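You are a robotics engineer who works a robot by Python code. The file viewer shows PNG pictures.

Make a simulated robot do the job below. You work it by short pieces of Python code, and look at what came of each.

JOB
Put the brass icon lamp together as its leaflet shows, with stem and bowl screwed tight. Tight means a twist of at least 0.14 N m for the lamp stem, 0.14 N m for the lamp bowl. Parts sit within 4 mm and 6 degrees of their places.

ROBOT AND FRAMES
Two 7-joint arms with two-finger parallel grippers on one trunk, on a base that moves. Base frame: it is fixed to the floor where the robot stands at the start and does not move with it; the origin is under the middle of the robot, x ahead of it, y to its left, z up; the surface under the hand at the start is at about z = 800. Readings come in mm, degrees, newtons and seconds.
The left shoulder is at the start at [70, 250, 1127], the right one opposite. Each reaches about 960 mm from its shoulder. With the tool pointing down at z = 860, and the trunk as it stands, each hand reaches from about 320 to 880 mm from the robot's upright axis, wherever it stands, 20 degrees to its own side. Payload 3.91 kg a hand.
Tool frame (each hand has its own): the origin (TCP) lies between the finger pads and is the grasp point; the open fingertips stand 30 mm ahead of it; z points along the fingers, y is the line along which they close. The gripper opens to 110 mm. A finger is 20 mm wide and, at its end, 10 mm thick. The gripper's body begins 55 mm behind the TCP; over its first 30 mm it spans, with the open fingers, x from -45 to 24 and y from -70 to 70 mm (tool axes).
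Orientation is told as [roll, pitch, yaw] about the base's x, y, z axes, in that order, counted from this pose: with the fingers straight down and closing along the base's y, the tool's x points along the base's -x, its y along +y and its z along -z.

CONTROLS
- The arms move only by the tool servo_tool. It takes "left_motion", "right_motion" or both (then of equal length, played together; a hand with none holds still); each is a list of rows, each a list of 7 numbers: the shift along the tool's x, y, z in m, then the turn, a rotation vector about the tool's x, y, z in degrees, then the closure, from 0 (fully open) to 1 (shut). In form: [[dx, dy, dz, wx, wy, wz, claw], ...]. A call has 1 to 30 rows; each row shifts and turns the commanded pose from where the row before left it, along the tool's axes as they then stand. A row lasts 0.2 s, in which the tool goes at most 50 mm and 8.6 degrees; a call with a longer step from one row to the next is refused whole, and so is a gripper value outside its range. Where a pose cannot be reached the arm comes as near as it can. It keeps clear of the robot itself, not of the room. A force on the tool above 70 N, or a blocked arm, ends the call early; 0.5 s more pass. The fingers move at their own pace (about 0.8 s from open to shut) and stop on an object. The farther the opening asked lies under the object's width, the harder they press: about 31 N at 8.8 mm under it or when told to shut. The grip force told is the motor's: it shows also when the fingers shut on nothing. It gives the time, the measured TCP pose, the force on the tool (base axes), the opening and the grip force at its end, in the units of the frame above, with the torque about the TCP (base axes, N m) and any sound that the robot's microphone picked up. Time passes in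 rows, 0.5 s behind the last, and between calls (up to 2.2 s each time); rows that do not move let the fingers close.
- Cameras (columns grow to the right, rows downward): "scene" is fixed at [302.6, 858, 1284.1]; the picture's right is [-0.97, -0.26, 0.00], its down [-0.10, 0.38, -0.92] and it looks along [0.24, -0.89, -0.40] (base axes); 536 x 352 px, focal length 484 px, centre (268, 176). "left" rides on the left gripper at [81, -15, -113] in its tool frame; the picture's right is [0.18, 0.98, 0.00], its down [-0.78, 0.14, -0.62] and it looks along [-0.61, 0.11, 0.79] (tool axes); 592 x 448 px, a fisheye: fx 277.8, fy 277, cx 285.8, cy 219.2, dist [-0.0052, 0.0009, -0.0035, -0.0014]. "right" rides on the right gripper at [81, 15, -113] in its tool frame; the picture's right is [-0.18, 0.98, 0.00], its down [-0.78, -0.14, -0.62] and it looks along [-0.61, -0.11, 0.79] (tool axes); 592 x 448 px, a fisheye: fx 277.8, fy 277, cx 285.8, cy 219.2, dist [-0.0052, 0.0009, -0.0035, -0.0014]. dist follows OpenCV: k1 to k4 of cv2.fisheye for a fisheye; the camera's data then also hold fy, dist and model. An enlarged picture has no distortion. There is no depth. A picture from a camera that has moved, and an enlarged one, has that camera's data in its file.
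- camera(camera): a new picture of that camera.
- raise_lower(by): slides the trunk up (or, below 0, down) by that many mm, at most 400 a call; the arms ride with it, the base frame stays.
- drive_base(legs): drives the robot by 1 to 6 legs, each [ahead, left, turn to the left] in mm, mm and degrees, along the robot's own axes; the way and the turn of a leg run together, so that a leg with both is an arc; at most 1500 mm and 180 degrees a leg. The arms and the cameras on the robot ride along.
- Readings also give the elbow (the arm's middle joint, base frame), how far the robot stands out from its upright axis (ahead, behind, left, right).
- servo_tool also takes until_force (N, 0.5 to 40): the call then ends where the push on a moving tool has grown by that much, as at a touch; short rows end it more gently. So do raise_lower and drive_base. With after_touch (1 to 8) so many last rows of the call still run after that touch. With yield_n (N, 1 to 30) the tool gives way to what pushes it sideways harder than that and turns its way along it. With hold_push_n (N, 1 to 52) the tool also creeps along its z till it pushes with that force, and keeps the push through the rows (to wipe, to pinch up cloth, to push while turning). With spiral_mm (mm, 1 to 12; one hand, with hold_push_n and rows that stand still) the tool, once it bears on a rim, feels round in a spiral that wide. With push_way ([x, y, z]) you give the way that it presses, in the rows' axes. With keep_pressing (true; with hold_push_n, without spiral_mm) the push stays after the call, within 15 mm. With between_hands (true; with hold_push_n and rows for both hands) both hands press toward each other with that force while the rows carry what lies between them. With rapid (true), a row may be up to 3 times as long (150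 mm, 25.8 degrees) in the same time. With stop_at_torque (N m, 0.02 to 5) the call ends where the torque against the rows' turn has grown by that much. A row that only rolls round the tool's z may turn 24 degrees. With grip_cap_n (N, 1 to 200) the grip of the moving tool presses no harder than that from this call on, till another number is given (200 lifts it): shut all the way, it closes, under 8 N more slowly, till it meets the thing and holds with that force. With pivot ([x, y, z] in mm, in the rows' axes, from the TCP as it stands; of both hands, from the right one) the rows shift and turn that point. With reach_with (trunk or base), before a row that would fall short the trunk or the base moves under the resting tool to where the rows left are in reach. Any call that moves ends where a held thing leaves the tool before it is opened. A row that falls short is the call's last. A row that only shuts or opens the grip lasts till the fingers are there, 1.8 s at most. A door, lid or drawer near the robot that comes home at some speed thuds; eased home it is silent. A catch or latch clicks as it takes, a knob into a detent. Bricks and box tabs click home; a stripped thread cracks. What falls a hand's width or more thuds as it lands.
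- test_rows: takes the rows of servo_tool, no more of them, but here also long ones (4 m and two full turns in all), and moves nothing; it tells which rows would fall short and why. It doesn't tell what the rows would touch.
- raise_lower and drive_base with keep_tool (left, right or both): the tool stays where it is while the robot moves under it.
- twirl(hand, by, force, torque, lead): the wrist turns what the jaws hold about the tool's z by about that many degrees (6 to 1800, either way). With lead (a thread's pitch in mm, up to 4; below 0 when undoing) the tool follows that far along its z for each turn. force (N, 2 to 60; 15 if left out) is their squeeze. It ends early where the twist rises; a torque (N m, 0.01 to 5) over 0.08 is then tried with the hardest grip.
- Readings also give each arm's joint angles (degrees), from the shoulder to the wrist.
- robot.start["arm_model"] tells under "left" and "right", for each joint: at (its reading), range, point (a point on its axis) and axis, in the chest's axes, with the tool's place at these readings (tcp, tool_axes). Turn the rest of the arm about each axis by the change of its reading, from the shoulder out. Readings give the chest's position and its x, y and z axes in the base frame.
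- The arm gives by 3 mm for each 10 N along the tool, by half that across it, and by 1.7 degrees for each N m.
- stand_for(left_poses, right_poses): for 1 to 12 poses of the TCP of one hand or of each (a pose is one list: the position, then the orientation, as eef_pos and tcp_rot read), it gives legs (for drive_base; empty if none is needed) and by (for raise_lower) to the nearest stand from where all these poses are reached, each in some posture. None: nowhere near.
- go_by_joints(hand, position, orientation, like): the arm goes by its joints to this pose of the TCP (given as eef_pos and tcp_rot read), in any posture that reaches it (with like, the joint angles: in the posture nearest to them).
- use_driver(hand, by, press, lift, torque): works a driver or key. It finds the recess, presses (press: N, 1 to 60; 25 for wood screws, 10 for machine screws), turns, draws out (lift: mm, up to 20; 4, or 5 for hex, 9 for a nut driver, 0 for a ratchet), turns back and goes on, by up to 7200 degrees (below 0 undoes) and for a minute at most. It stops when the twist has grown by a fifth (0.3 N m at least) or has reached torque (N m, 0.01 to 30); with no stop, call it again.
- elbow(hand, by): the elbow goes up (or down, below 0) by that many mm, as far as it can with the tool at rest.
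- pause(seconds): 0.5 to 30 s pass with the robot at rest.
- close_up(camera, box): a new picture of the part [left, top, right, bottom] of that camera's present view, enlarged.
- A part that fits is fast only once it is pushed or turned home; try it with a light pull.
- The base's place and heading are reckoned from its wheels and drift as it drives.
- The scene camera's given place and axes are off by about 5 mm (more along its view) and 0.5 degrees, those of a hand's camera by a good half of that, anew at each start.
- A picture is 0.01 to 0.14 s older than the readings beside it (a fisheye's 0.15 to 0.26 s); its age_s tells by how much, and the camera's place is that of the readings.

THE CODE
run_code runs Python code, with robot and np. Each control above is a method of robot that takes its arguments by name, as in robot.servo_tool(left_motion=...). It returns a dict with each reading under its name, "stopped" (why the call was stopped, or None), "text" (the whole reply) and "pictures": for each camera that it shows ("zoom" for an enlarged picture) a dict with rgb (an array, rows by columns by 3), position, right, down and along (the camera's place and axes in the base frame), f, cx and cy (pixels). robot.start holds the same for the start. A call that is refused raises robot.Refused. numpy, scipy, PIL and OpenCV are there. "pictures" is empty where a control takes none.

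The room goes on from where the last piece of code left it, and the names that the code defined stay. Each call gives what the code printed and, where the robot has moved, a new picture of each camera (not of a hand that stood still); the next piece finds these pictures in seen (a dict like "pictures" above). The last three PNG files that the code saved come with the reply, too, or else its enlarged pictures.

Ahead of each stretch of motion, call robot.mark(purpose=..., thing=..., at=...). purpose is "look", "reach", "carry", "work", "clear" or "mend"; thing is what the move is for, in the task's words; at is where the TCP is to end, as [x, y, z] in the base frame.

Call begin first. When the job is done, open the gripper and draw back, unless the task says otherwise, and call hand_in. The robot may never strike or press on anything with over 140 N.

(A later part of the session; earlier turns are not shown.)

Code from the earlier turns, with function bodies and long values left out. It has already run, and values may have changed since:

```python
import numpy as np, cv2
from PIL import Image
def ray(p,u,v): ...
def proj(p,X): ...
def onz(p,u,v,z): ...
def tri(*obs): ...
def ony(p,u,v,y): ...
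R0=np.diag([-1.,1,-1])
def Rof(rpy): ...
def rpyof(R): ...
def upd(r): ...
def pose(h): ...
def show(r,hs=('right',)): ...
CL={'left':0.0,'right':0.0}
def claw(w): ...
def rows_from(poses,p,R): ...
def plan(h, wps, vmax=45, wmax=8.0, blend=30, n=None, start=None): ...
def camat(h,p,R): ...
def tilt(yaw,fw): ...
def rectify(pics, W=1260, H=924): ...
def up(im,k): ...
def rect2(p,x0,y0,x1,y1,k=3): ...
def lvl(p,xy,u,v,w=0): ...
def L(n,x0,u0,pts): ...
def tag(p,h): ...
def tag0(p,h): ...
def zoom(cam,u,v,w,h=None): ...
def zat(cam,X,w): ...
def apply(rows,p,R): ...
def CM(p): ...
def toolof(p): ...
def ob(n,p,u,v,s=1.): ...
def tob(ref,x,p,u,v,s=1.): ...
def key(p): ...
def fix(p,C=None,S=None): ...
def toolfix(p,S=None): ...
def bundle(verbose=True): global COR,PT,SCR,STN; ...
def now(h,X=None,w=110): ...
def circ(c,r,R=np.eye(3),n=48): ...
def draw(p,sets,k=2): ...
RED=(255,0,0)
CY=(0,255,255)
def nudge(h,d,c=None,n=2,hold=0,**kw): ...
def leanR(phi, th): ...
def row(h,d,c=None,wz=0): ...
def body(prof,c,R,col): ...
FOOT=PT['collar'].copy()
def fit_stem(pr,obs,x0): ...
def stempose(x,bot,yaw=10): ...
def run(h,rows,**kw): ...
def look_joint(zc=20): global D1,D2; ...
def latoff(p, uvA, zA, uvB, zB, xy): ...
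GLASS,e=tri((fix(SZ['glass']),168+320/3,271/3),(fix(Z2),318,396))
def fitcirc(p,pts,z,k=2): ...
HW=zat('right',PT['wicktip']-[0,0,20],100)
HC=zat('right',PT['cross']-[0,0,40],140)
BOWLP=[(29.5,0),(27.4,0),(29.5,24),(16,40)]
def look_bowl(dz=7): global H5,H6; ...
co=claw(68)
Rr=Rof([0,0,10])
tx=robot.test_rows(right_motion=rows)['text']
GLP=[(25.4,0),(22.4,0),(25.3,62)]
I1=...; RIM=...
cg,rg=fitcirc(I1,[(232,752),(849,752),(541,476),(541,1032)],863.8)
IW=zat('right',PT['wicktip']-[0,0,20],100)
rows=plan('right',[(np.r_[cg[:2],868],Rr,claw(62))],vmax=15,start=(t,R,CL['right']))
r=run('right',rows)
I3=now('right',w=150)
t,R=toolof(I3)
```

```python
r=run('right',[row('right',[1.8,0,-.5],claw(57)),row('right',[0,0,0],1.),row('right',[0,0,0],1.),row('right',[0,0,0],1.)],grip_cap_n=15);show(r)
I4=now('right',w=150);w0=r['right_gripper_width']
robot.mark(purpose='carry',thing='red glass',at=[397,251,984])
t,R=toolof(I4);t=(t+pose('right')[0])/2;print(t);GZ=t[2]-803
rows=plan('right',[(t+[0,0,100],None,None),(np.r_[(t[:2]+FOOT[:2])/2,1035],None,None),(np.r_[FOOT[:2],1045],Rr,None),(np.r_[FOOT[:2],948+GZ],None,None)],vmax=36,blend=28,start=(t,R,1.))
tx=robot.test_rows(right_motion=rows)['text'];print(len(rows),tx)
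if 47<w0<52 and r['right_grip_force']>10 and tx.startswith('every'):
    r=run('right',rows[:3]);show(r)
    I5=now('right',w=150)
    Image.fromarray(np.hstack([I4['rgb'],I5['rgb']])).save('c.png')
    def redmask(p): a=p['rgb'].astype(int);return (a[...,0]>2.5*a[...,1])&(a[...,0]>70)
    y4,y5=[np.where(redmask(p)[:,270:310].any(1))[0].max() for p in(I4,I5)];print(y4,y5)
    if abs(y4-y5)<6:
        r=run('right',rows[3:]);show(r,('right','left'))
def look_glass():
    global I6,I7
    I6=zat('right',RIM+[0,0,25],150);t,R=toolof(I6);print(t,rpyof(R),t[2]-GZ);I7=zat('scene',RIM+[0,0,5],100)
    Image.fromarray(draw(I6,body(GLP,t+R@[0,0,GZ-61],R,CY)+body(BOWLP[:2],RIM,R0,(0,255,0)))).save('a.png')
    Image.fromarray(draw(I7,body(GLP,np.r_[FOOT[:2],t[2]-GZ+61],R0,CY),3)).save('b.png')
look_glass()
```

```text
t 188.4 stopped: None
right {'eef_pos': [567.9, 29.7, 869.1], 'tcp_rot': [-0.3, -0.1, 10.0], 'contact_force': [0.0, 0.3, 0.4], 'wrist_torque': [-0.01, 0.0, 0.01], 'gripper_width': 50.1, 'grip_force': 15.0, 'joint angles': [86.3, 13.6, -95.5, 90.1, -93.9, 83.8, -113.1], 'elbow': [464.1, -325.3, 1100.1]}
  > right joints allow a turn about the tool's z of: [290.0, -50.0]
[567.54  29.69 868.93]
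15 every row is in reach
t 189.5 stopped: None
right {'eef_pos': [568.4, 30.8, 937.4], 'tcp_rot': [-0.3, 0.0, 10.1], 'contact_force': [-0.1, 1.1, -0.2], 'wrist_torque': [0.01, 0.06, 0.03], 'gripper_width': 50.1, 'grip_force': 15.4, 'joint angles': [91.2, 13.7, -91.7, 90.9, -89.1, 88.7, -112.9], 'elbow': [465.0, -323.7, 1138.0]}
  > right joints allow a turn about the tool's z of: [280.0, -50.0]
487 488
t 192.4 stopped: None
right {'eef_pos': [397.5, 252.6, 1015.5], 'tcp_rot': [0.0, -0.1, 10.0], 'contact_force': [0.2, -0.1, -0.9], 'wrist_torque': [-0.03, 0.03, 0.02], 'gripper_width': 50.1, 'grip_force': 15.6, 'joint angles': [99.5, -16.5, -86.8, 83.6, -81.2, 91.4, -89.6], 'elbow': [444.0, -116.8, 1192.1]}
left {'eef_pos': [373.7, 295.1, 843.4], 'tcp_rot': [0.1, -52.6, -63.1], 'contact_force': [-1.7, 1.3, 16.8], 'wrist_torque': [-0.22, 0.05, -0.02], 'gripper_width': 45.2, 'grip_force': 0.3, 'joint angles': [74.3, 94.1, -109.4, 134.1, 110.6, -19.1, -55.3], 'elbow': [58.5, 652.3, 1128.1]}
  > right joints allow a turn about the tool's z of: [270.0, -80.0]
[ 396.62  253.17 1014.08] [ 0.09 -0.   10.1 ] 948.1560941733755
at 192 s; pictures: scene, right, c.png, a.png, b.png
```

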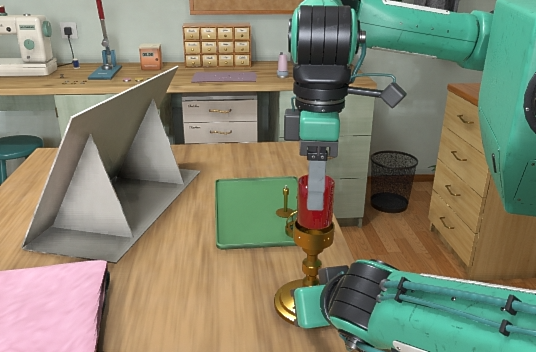

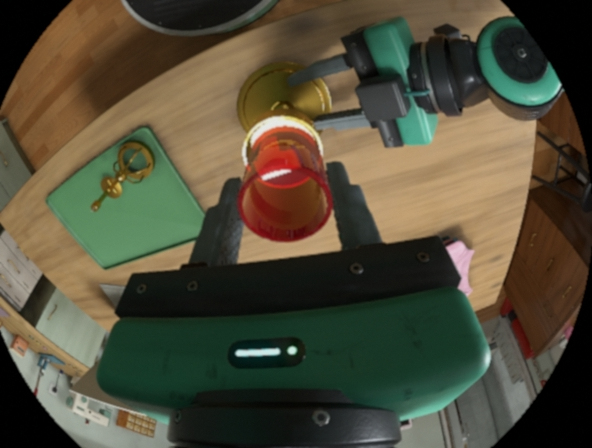

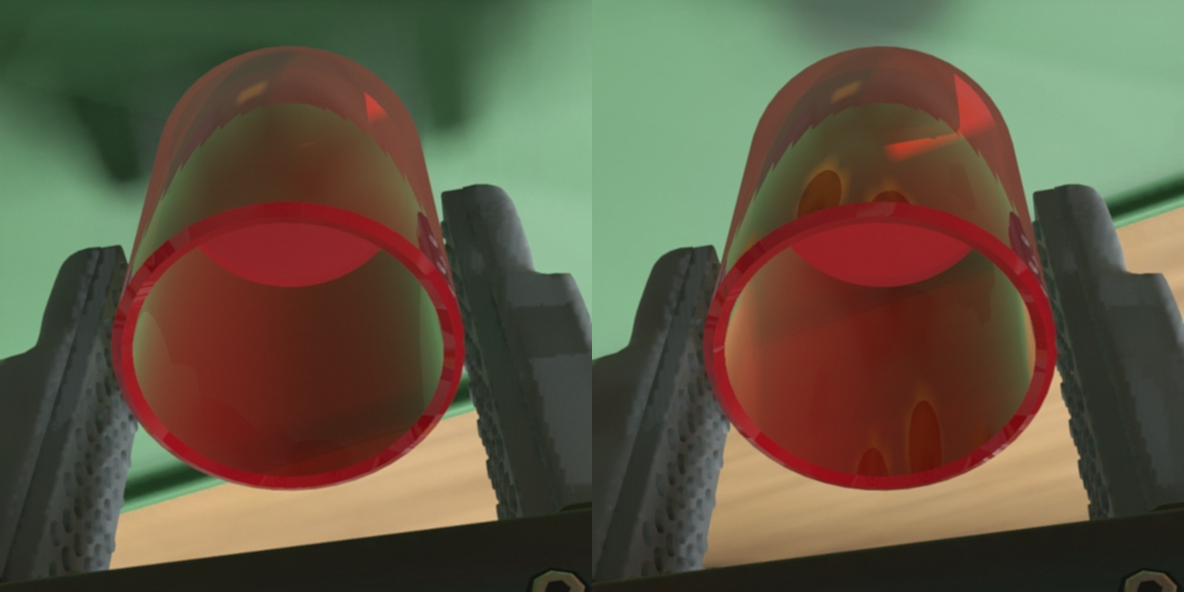

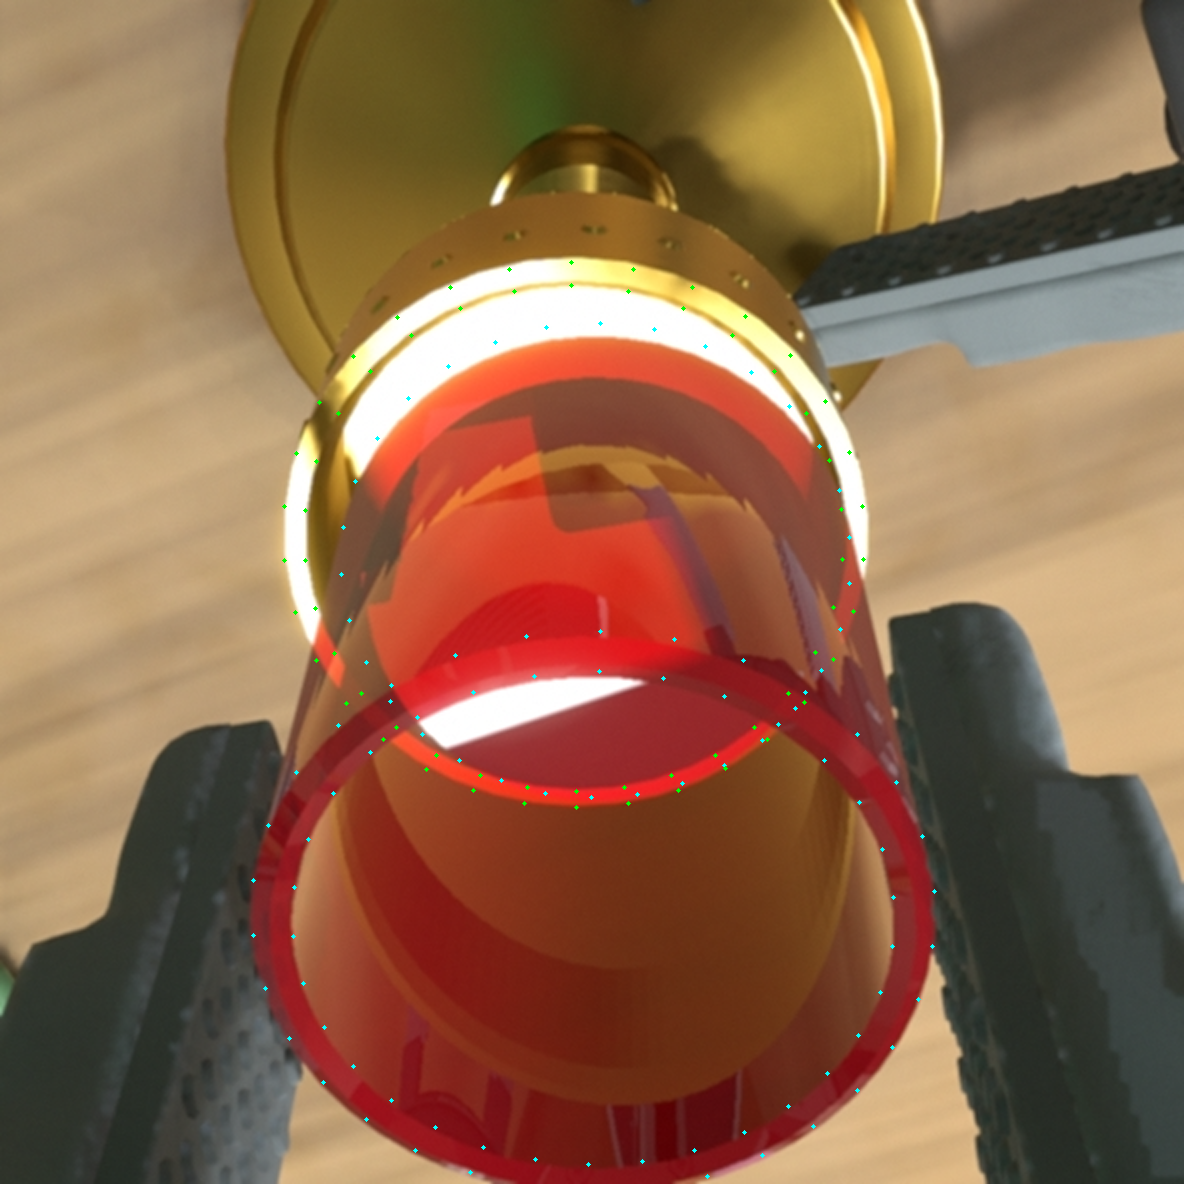

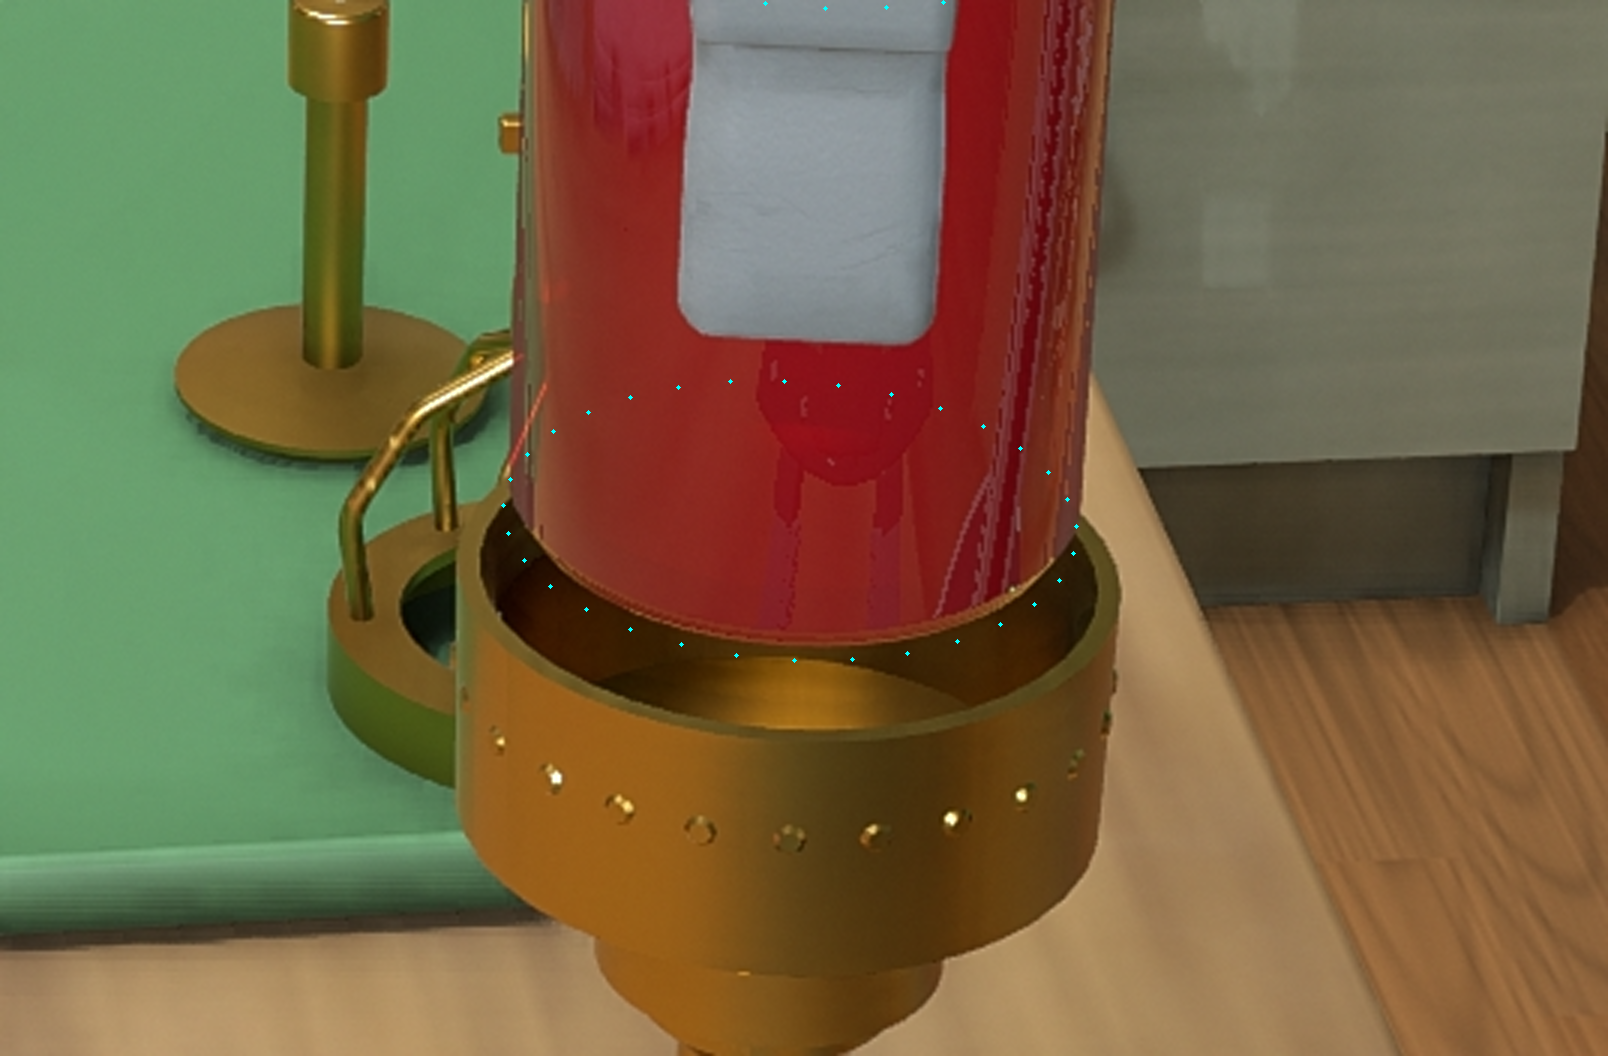

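```python
rows=[row('right',[.3,-1.1,-1.5]),row('right',[.2,-.7,-2.5])]+[row('right',[0,0,-3])]*8+[row('right',[0,0,-1.3])]*8
r=run('right',rows,until_force=3.5);show(r)
look_glass()
```

```text
t 195.5 stopped: stopped in row 13 (right hand): the force on the tool changed by as much as was asked; the commanded pose now lies on the row's line, as far along as the tool got
right {'eef_pos': [398.1, 249.8, 984.5], 'tcp_rot': [0.2, -0.2, 9.9], 'contact_force': [-0.3, 2.6, -1.2], 'wrist_torque': [0.07, 0.0, 0.02], 'gripper_width': 50.1, 'grip_force': 15.6, 'joint angles': [97.1, -16.0, -89.3, 84.9, -83.3, 89.1, -89.2], 'elbow': [445.1, -122.0, 1180.5]}
  > right joints allow a turn about the tool's z of: [270.0, -80.0]
  > stopped in row 13 (right hand): the force on the tool changed by as much as was asked; the commanded pose now lies on the row's line, as far along as the tool got
[397.88 250.17 983.28] [ 0.16  0.06 10.08] 917.3509613791099
at 195 s; pictures: scene, right, a.png, b.png
```

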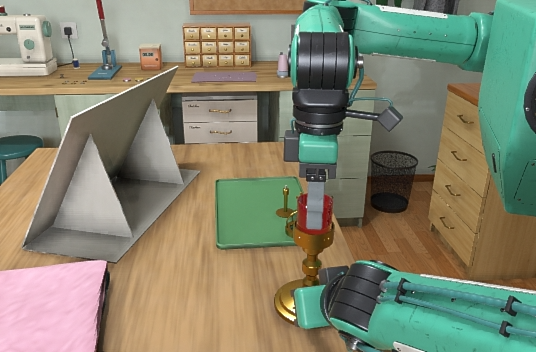

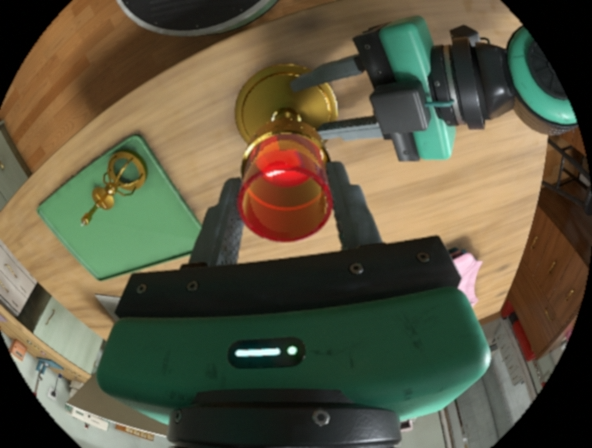

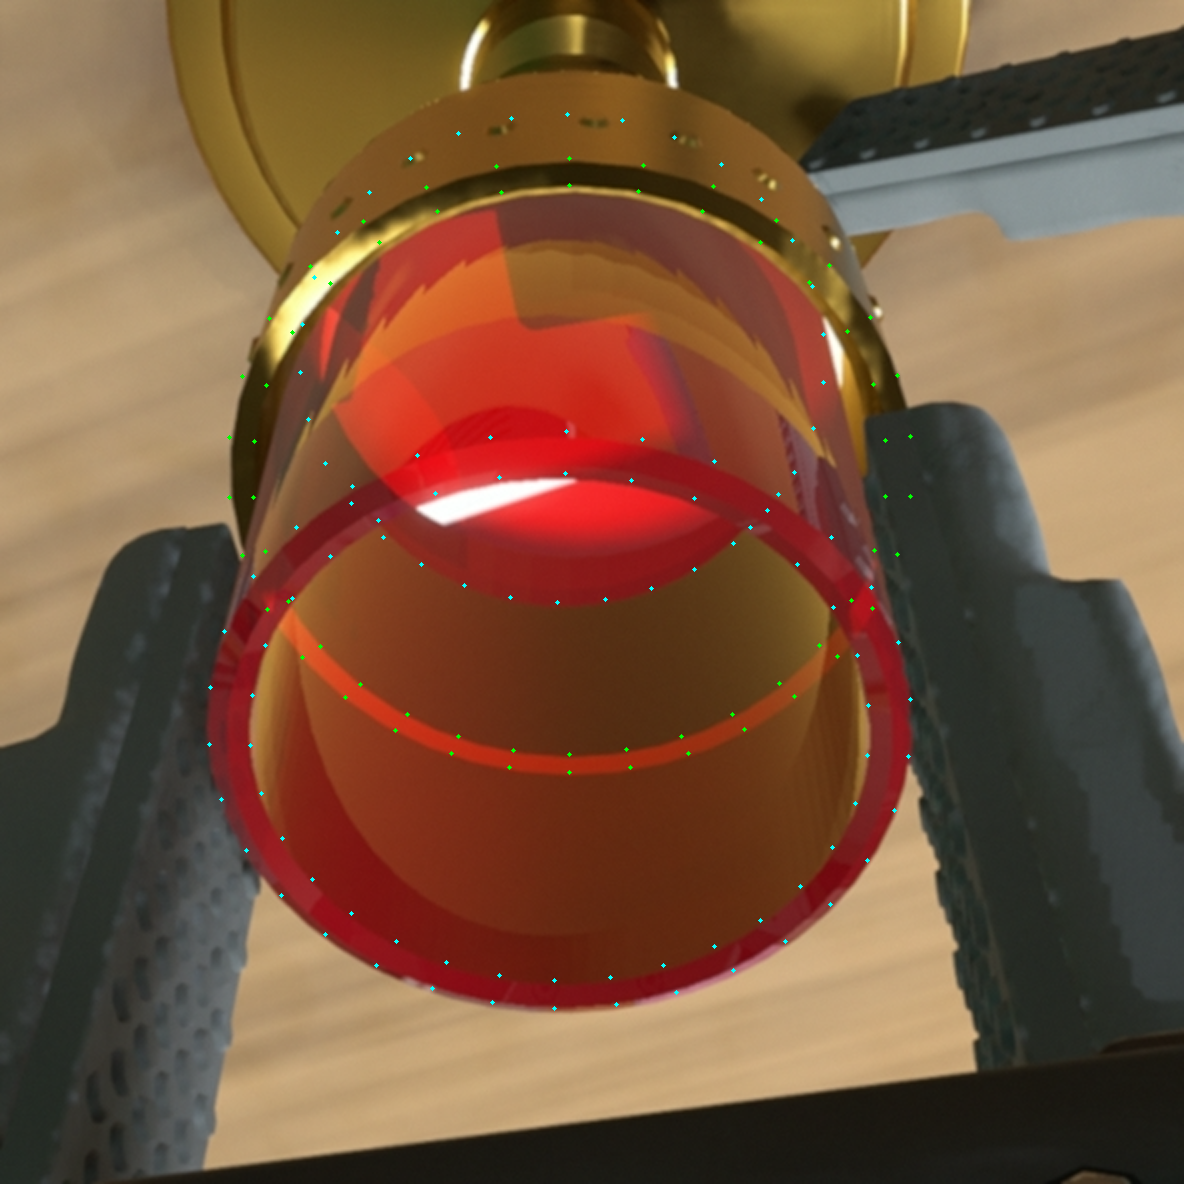

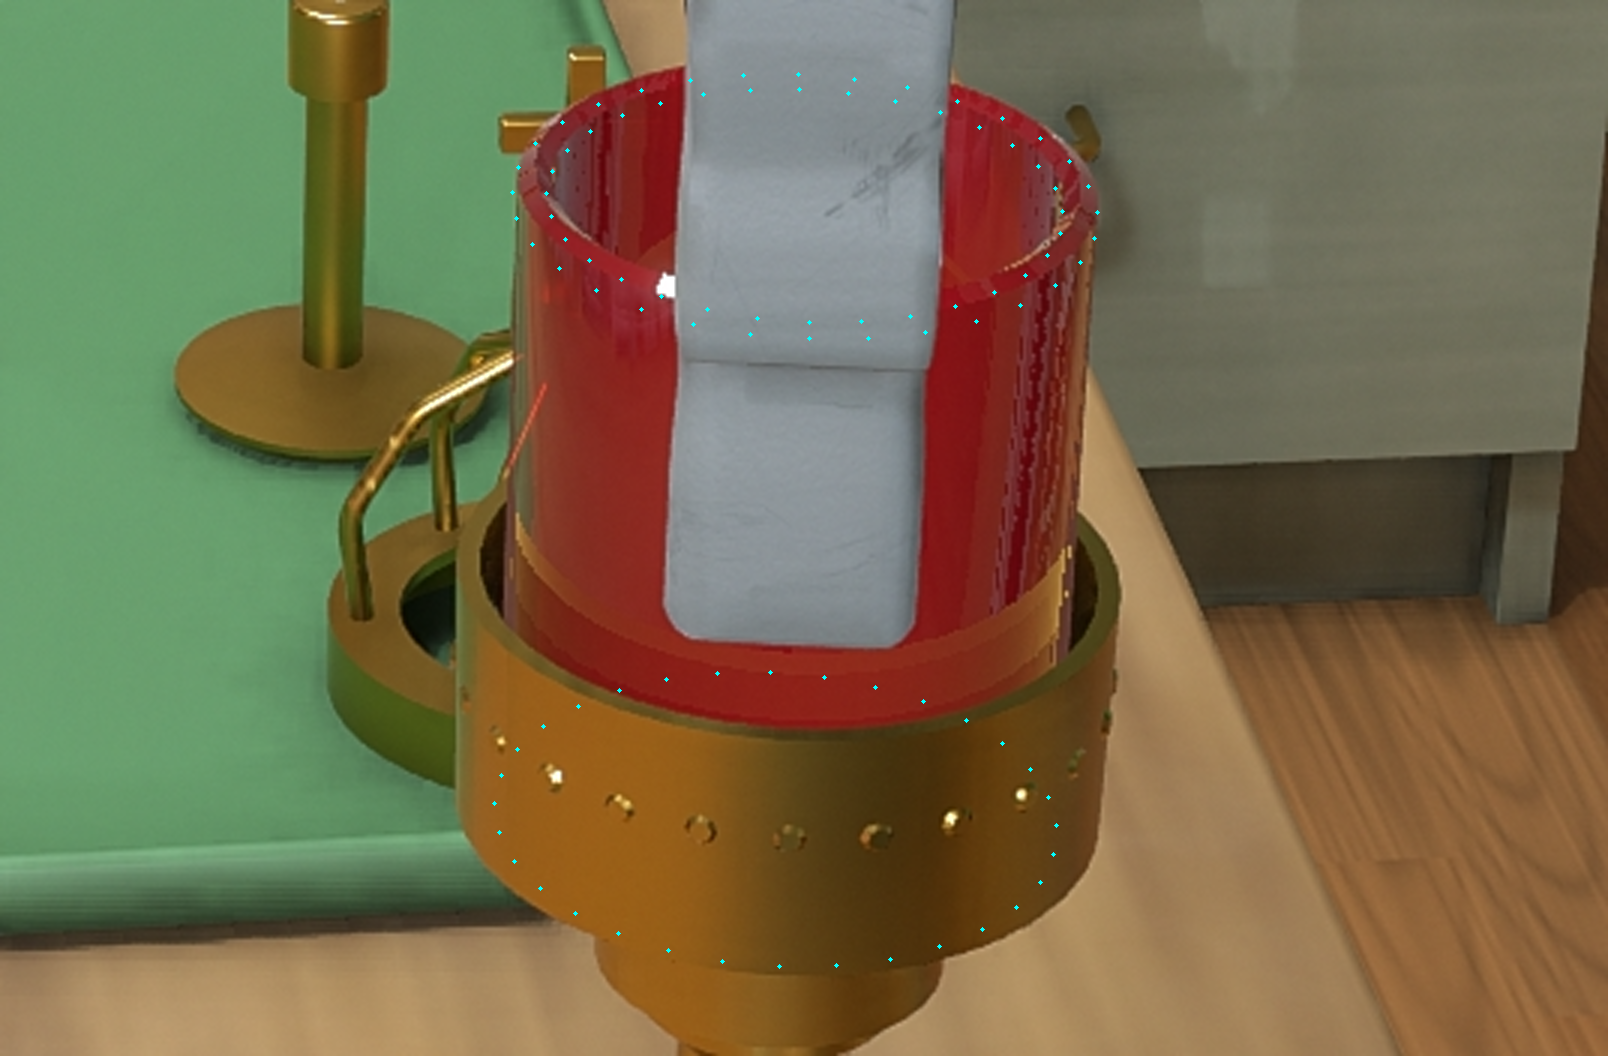

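```python
r=run('right',[row('right',[0,.6,0])]+[row('right',[0,0,0])]*3,hold_push_n=3);show(r)
ob('wicktip',HW,271,411);ob('wicktip',IW,291,400)
ob('cross',HC,1610-1184,385,2)
bundle(False);print(PT);WICK=PT['wicktip'].copy()
if r['right_eef_pos'][2]>981 and r['right_contact_force'][2]>0.3:
    robot.mark(purpose='clear',thing='red glass',at=[398,251,1045])
    r=run('right',[row('right',[0,0,.6],1.),row('right',[0,0,0],claw(64))]);show(r)
    t,R=pose('right')
    rows=plan('right',[(t+[0,0,45],None,None),(t+[0,0,75],None,None),(np.r_[WICK[:2],985],Rr,claw(30)),(np.r_[WICK[:2],905],Rr,None)],blend=25)
    tx=robot.test_rows(right_motion=rows)['text'];print(len(rows),tx)
    WKP=[(1.3,-7.5),(6.5,0),(6.5,11.5),(20.5,55),(20.5,57)]
    if tx.startswith('every') and r['right_gripper_width']>60:
        robot.mark(purpose='reach',thing='wick holder',at=[501,-21,880])
        r=run('right',rows);show(r)
        J1=zat('right',WICK-[0,0,20],100);t,R=toolof(J1);print(t)
        Image.fromarray(draw(J1,body(WKP,WICK-[0,0,7.5],R0,RED))).save('a.png')
        GR=FOOT+[0,0,148]
        J2=zat('scene',GR-[0,0,25],100);Image.fromarray(draw(J2,body(GLP,GR,R0,CY),3)).save('b.png')
```

```text
t 196.6 stopped: None
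right {'eef_pos': [398.6, 250.0, 984.4], 'tcp_rot': [0.1, -0.1, 9.9], 'contact_force': [-2.2, 1.6, 2.4], 'wrist_torque': [0.03, 0.06, -0.04], 'gripper_width': 50.1, 'grip_force': 15.5, 'joint angles': [97.1, -16.1, -89.4, 84.6, -83.2, 89.2, -89.3], 'elbow': [444.9, -119.4, 1176.4]}
  > right joints allow a turn about the tool's z of: [270.0, -80.0]
{'collar': array([397.04, 250.89, 831.41]), 'cross': array([456.36,  43.2 , 888.36]), 'stemdisk': array([525.28,  94.  , 872.66]), 'stemtop': array([525.27,  94.  , 881.42]), 'stud': array([397.05, 250.88, 842.47]), 'wickdisk': array([500.6 , -20.9 , 805.61]), 'wicktip': array([500.6 , -20.91, 867.75])}
t 197.3 stopped: None
right {'eef_pos': [399.5, 248.7, 983.9], 'tcp_rot': [-0.1, 0.1, 10.0], 'contact_force': [-0.1, 0.9, 0.4], 'wrist_torque': [0.0, 0.03, -0.02], 'gripper_width': 64.1, 'grip_force': 0.1, 'joint angles': [97.1, -16.0, -89.4, 84.7, -83.2, 89.2, -89.4], 'elbow': [446.1, -123.4, 1179.1]}
  > right joints allow a turn about the tool's z of: [270.0, -80.0]
13 every row is in reach
t 200.3 stopped: None
right {'eef_pos': [497.5, -22.5, 904.3], 'tcp_rot': [0.2, -0.1, 9.8], 'contact_force': [-0.1, 0.1, -0.5], 'wrist_torque': [-0.04, 0.03, -0.03], 'gripper_width': 29.9, 'grip_force': 0.0, 'joint angles': [88.6, 23.2, -93.7, 108.2, -92.7, 86.1, -104.7], 'elbow': [445.0, -389.0, 1119.7]}
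  > right joints allow a turn about the tool's z of: [280.0, -60.0]
[499.   -20.58 904.92]
at 200 s; pictures: scene, right, a.png, b.png
```

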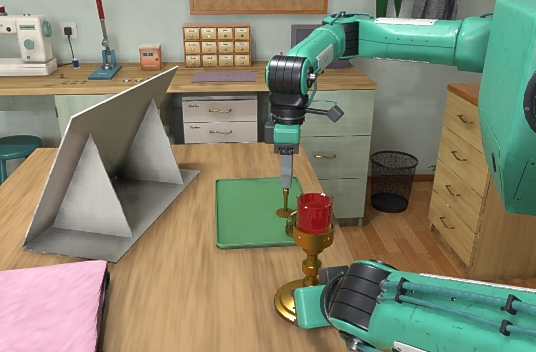

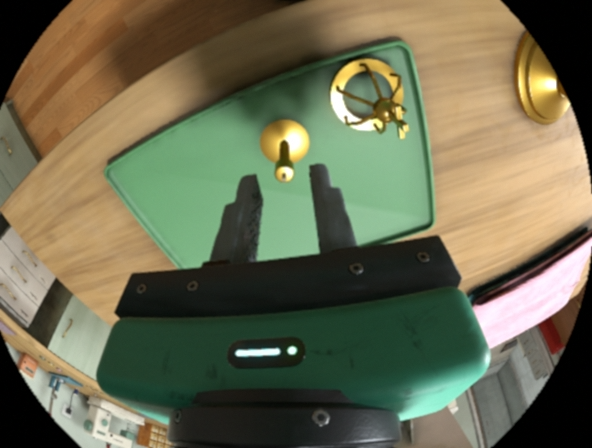

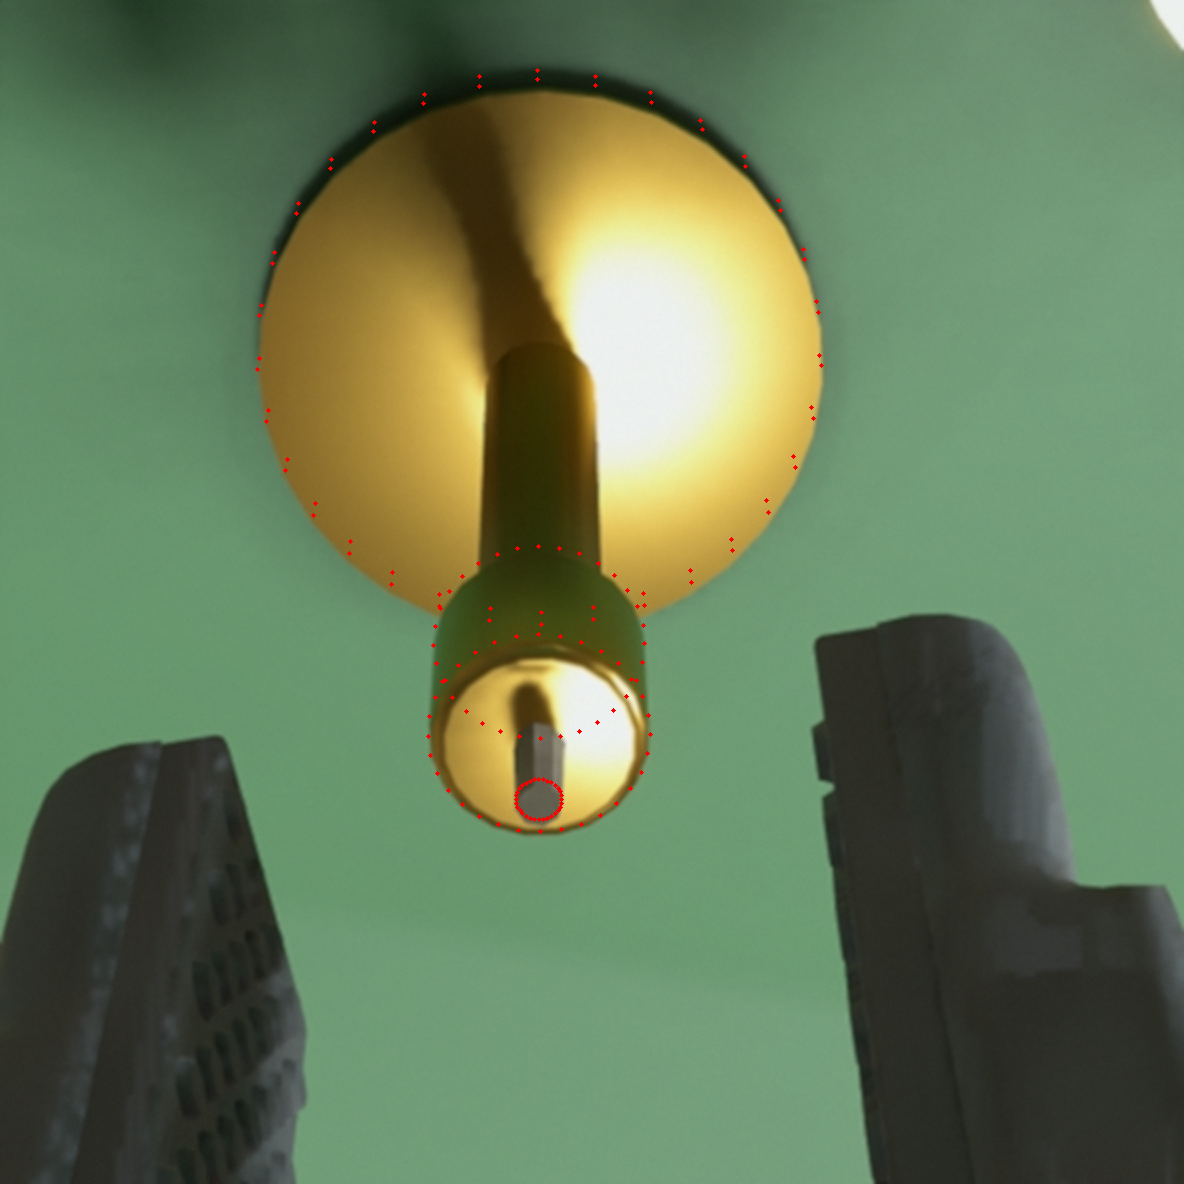

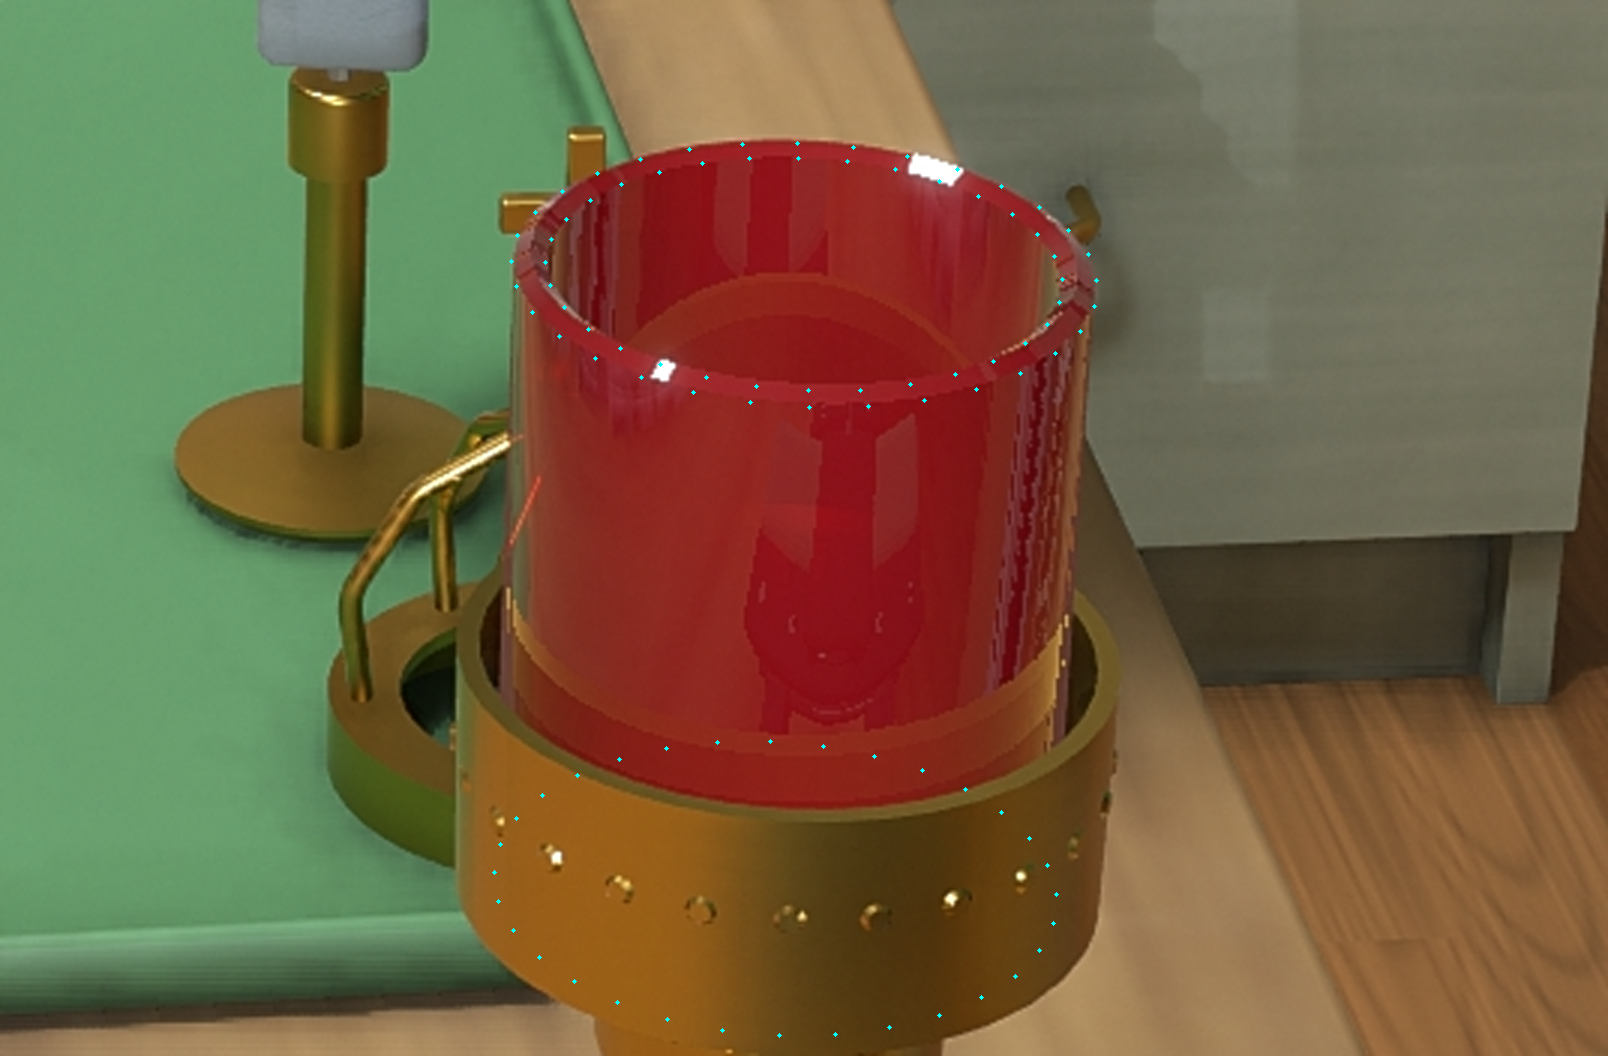

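```python
cw=onz(fix(J1),541/2,738/2,860.2);print(cw)
JC=zat('right',PT['cross']-[0,0,50],110)
t=(2*t+pose('right')[0])/3
rows=plan('right',[(np.r_[cw[:2]-[.4,.3],881.5],Rr,claw(24))],vmax=12,start=(t,R,CL['right']))
r=run('right',rows);show(r)
J3=zat('right',WICK-[0,0,20],100);t,R=toolof(J3);print(t)
Image.fromarray(draw(J3,body(WKP,np.r_[t[:2],860.2],R0,RED))).save('a.png')
J4=zat('scene',WICK-[0,0,10],84);Image.fromarray(up(J4['rgb'],2)).save('b.png')
Image.fromarray(up(JC['rgb'],2)).save('c.png')
```

```text
[500.8  -20.79 860.2 ]
t 201.6 stopped: None
right {'eef_pos': [501.6, -20.5, 882.2], 'tcp_rot': [0.1, 0.0, 9.8], 'contact_force': [-0.3, -0.5, 1.4], 'wrist_torque': [-0.01, 0.0, -0.02], 'gripper_width': 24.2, 'grip_force': 0.0, 'joint angles': [86.8, 22.7, -95.0, 107.0, -94.7, 84.8, -105.2], 'elbow': [446.1, -386.6, 1107.8]}
  > right joints allow a turn about the tool's z of: [280.0, -60.0]
[502.36 -19.22 881.94]
at 202 s; pictures: scene, right, a.png, b.png, c.png
```

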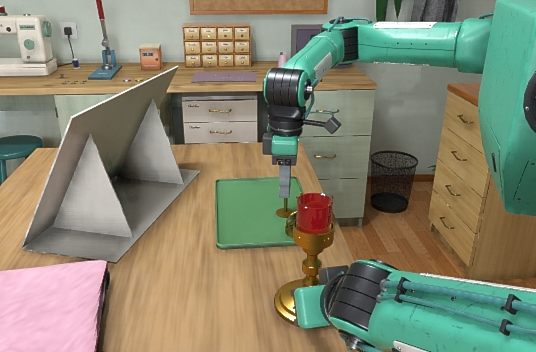

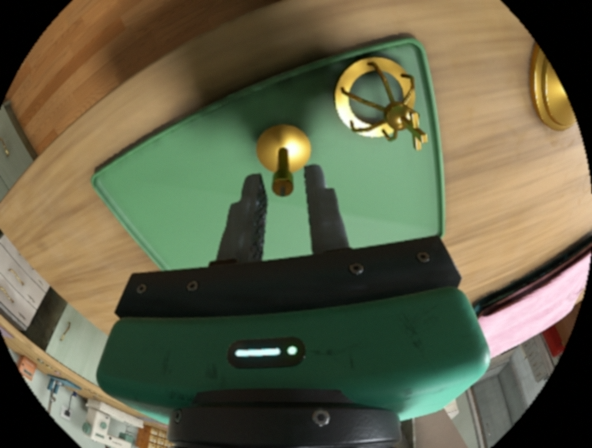

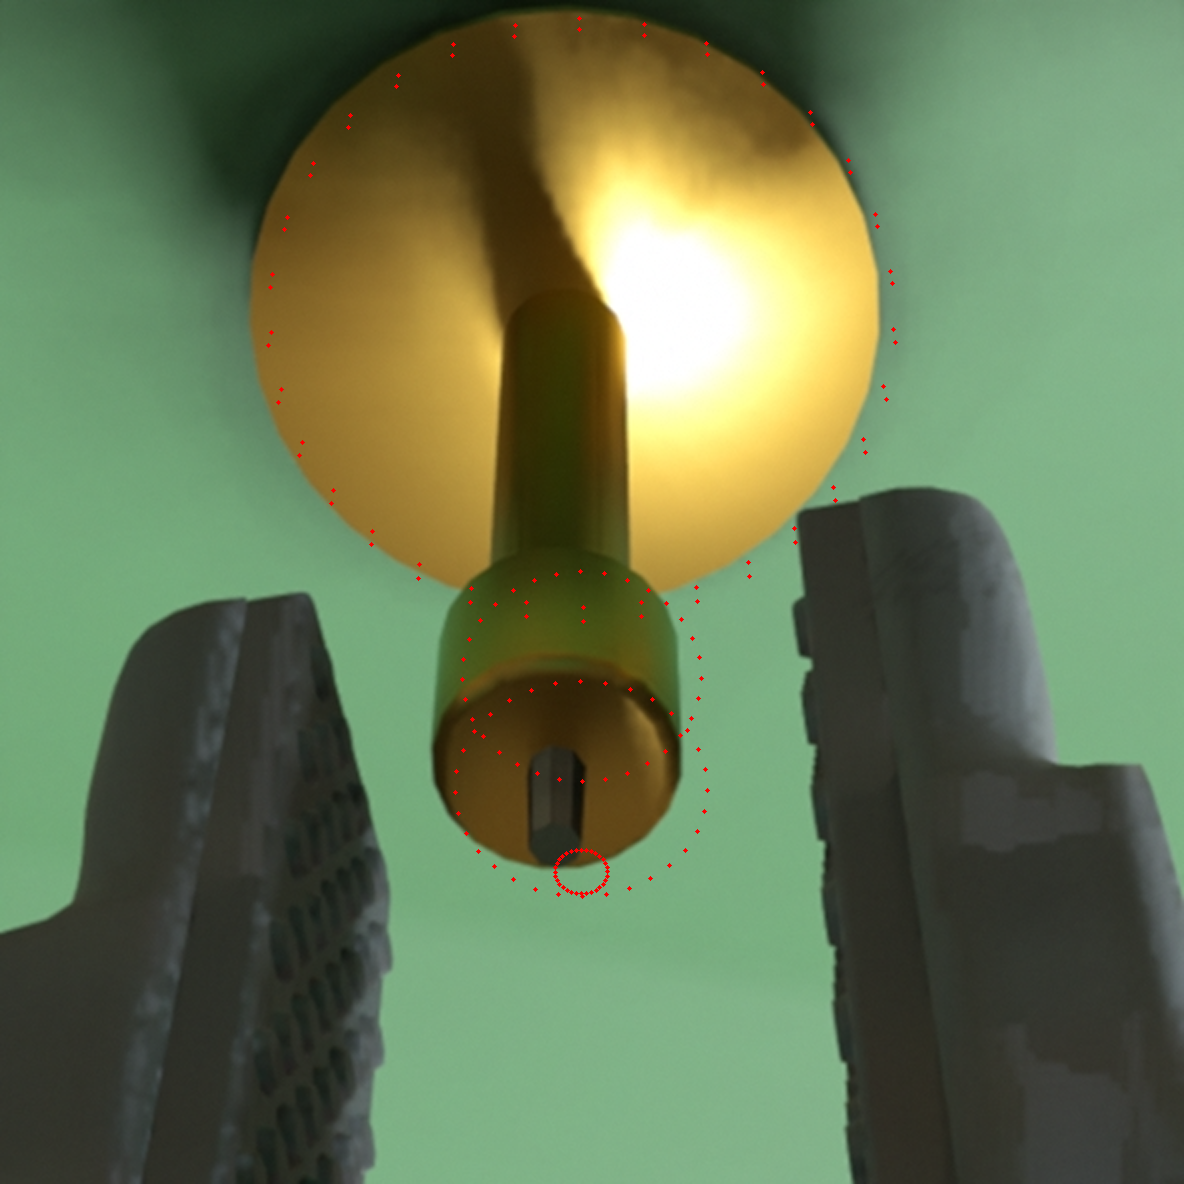

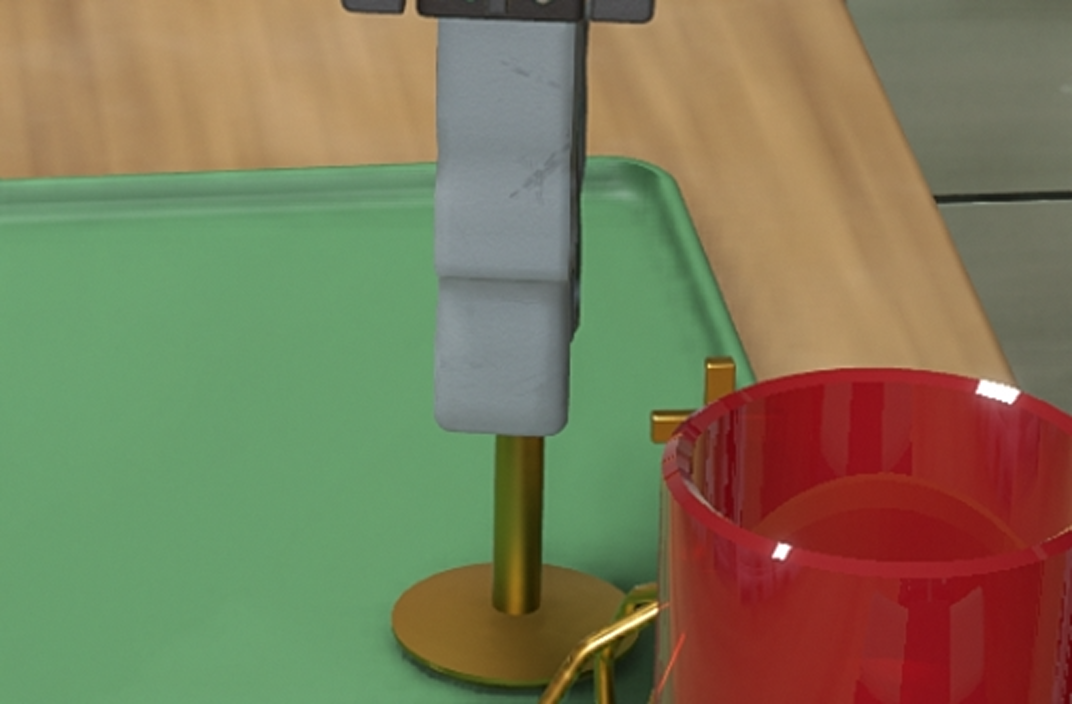

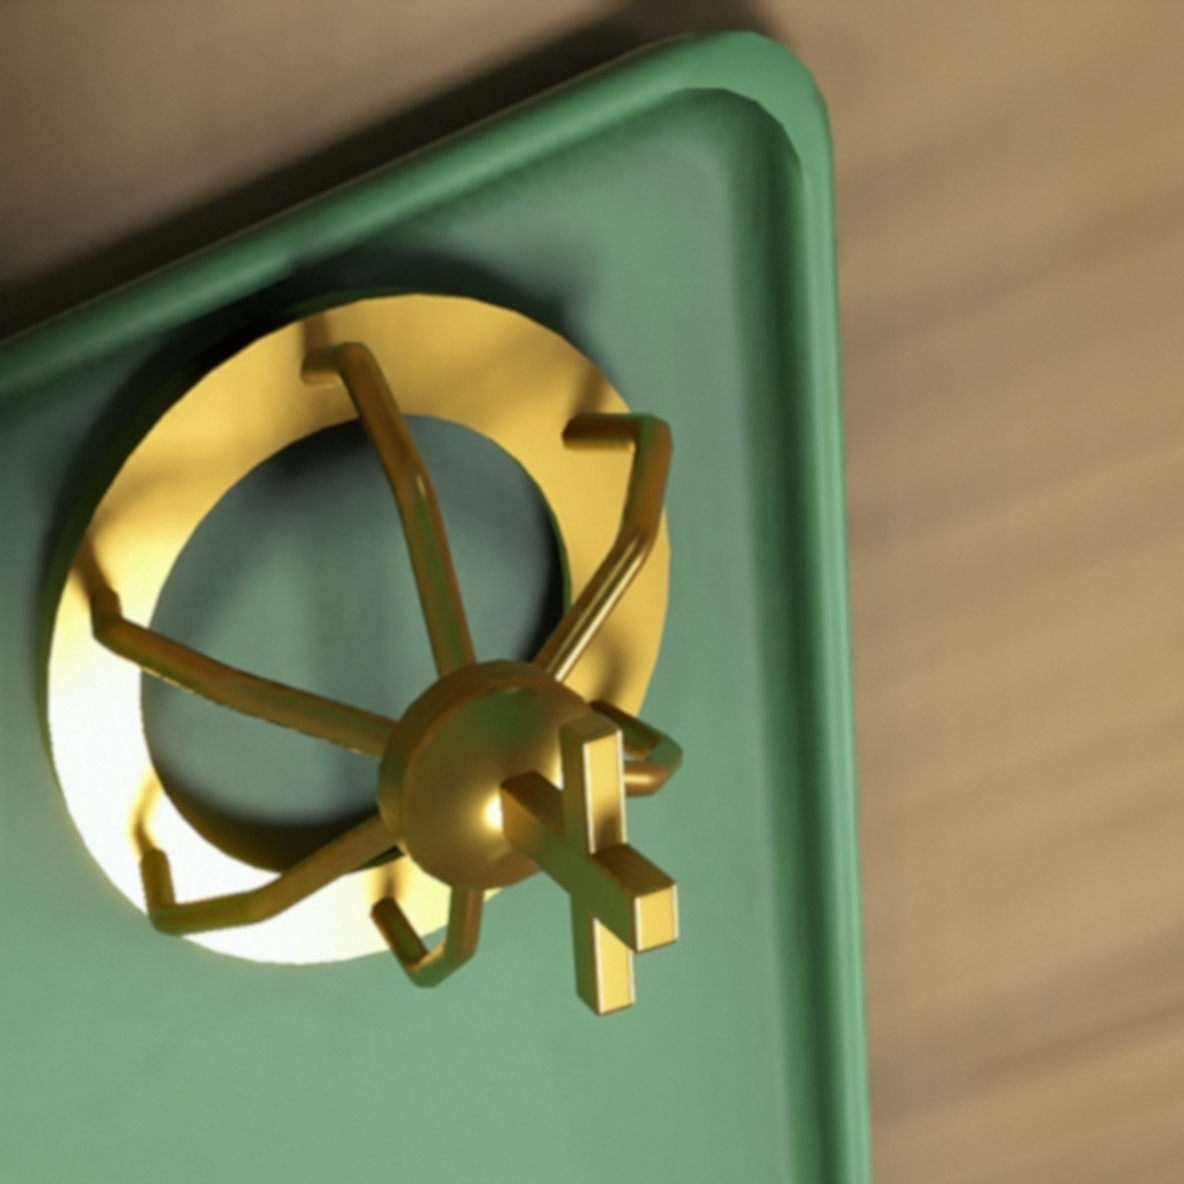

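```python
cw=onz(fix(J3),557/2,762/2,860.2);d=cw-t;d[2]=-.4;print(d)
r=run('right',[row('right',d*.75,claw(19)),row('right',[0,0,0],claw(19)),row('right',[0,0,0],1.),row('right',[0,0,0],1.),row('right',[0,0,0],1.)],grip_cap_n=15);show(r)
J5=now('right',w=130);w0=r['right_gripper_width']
robot.mark(purpose='carry',thing='wick holder',at=[397,251,1001])
t,R=toolof(J5);t=(t+pose('right')[0])/2;print(t);WZ=t[2]-803
GC=np.array([397.5,250.4])
rows=plan('right',[(t+[0,0,135],None,None),(np.r_[(t[:2]+GC)/2,1090],None,None),(np.r_[GC,1098],Rr,None),(np.r_[GC,986+WZ],None,None)],vmax=38,blend=28,start=(t,R,1.))
tx=robot.test_rows(right_motion=rows)['text'];print(len(rows),tx)
if 10<w0<14 and r['right_grip_force']>10 and tx.startswith('every'):
    r=run('right',rows);show(r,('right','left'))
def look_wick():
    global J6,J7
    J6=zat('right',GR+[0,0,10],130);t,R=toolof(J6);print(t,rpyof(R),t[2]-WZ);J7=zat('scene',GR+[0,0,-5],100)
    Image.fromarray(draw(J6,body(WKP,t+R@[0,0,WZ-57],R,CY)+body(GLP[:2],np.r_[GC,979.5],R0,(0,255,0)))).save('a.png')
    Image.fromarray(draw(J7,body(WKP,np.r_[GC,t[2]-WZ+57],R0,CY)+body(GLP[:2],np.r_[GC,979.5],R0,(0,255,0)),3)).save('b.png')
look_wick()
```

```text
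[-1.78 -1.24 -0.4 ]
t 203.5 stopped: None
right {'eef_pos': [500.7, -20.7, 881.1], 'tcp_rot': [-0.2, 0.2, 9.8], 'contact_force': [1.1, -0.7, 0.5], 'wrist_torque': [0.02, -0.01, -0.01], 'gripper_width': 12.0, 'grip_force': 13.1, 'joint angles': [86.8, 22.8, -95.1, 107.2, -94.7, 85.0, -105.1], 'elbow': [447.0, -387.5, 1107.5]}
  > right joints allow a turn about the tool's z of: [280.0, -60.0]
[500.88 -21.05 881.43]
15 every row is in reach
t 206.9 stopped: None
right {'eef_pos': [394.4, 250.9, 1063.8], 'tcp_rot': [0.0, 0.0, 10.3], 'contact_force': [0.6, 0.5, -0.6], 'wrist_torque': [-0.02, -0.01, 0.04], 'gripper_width': 12.0, 'grip_force': 12.2, 'joint angles': [104.6, -16.2, -84.3, 82.4, -76.4, 93.3, -90.6], 'elbow': [436.4, -118.5, 1229.8]}
left {'eef_pos': [373.8, 295.1, 843.4], 'tcp_rot': [0.2, -52.5, -63.1], 'contact_force': [-2.5, 2.2, 16.4], 'wrist_torque': [-0.23, 0.04, -0.08], 'gripper_width': 45.2, 'grip_force': 0.7, 'joint angles': [74.2, 94.1, -109.4, 134.0, 110.7, -19.0, -55.4], 'elbow': [60.0, 648.4, 1126.9]}
  > right joints allow a turn about the tool's z of: [240.0, -80.0]
[ 393.35  249.92 1061.76] [-0.    0.1  10.21] 983.3258658421555
at 207 s; pictures: scene, right, a.png, b.png
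```

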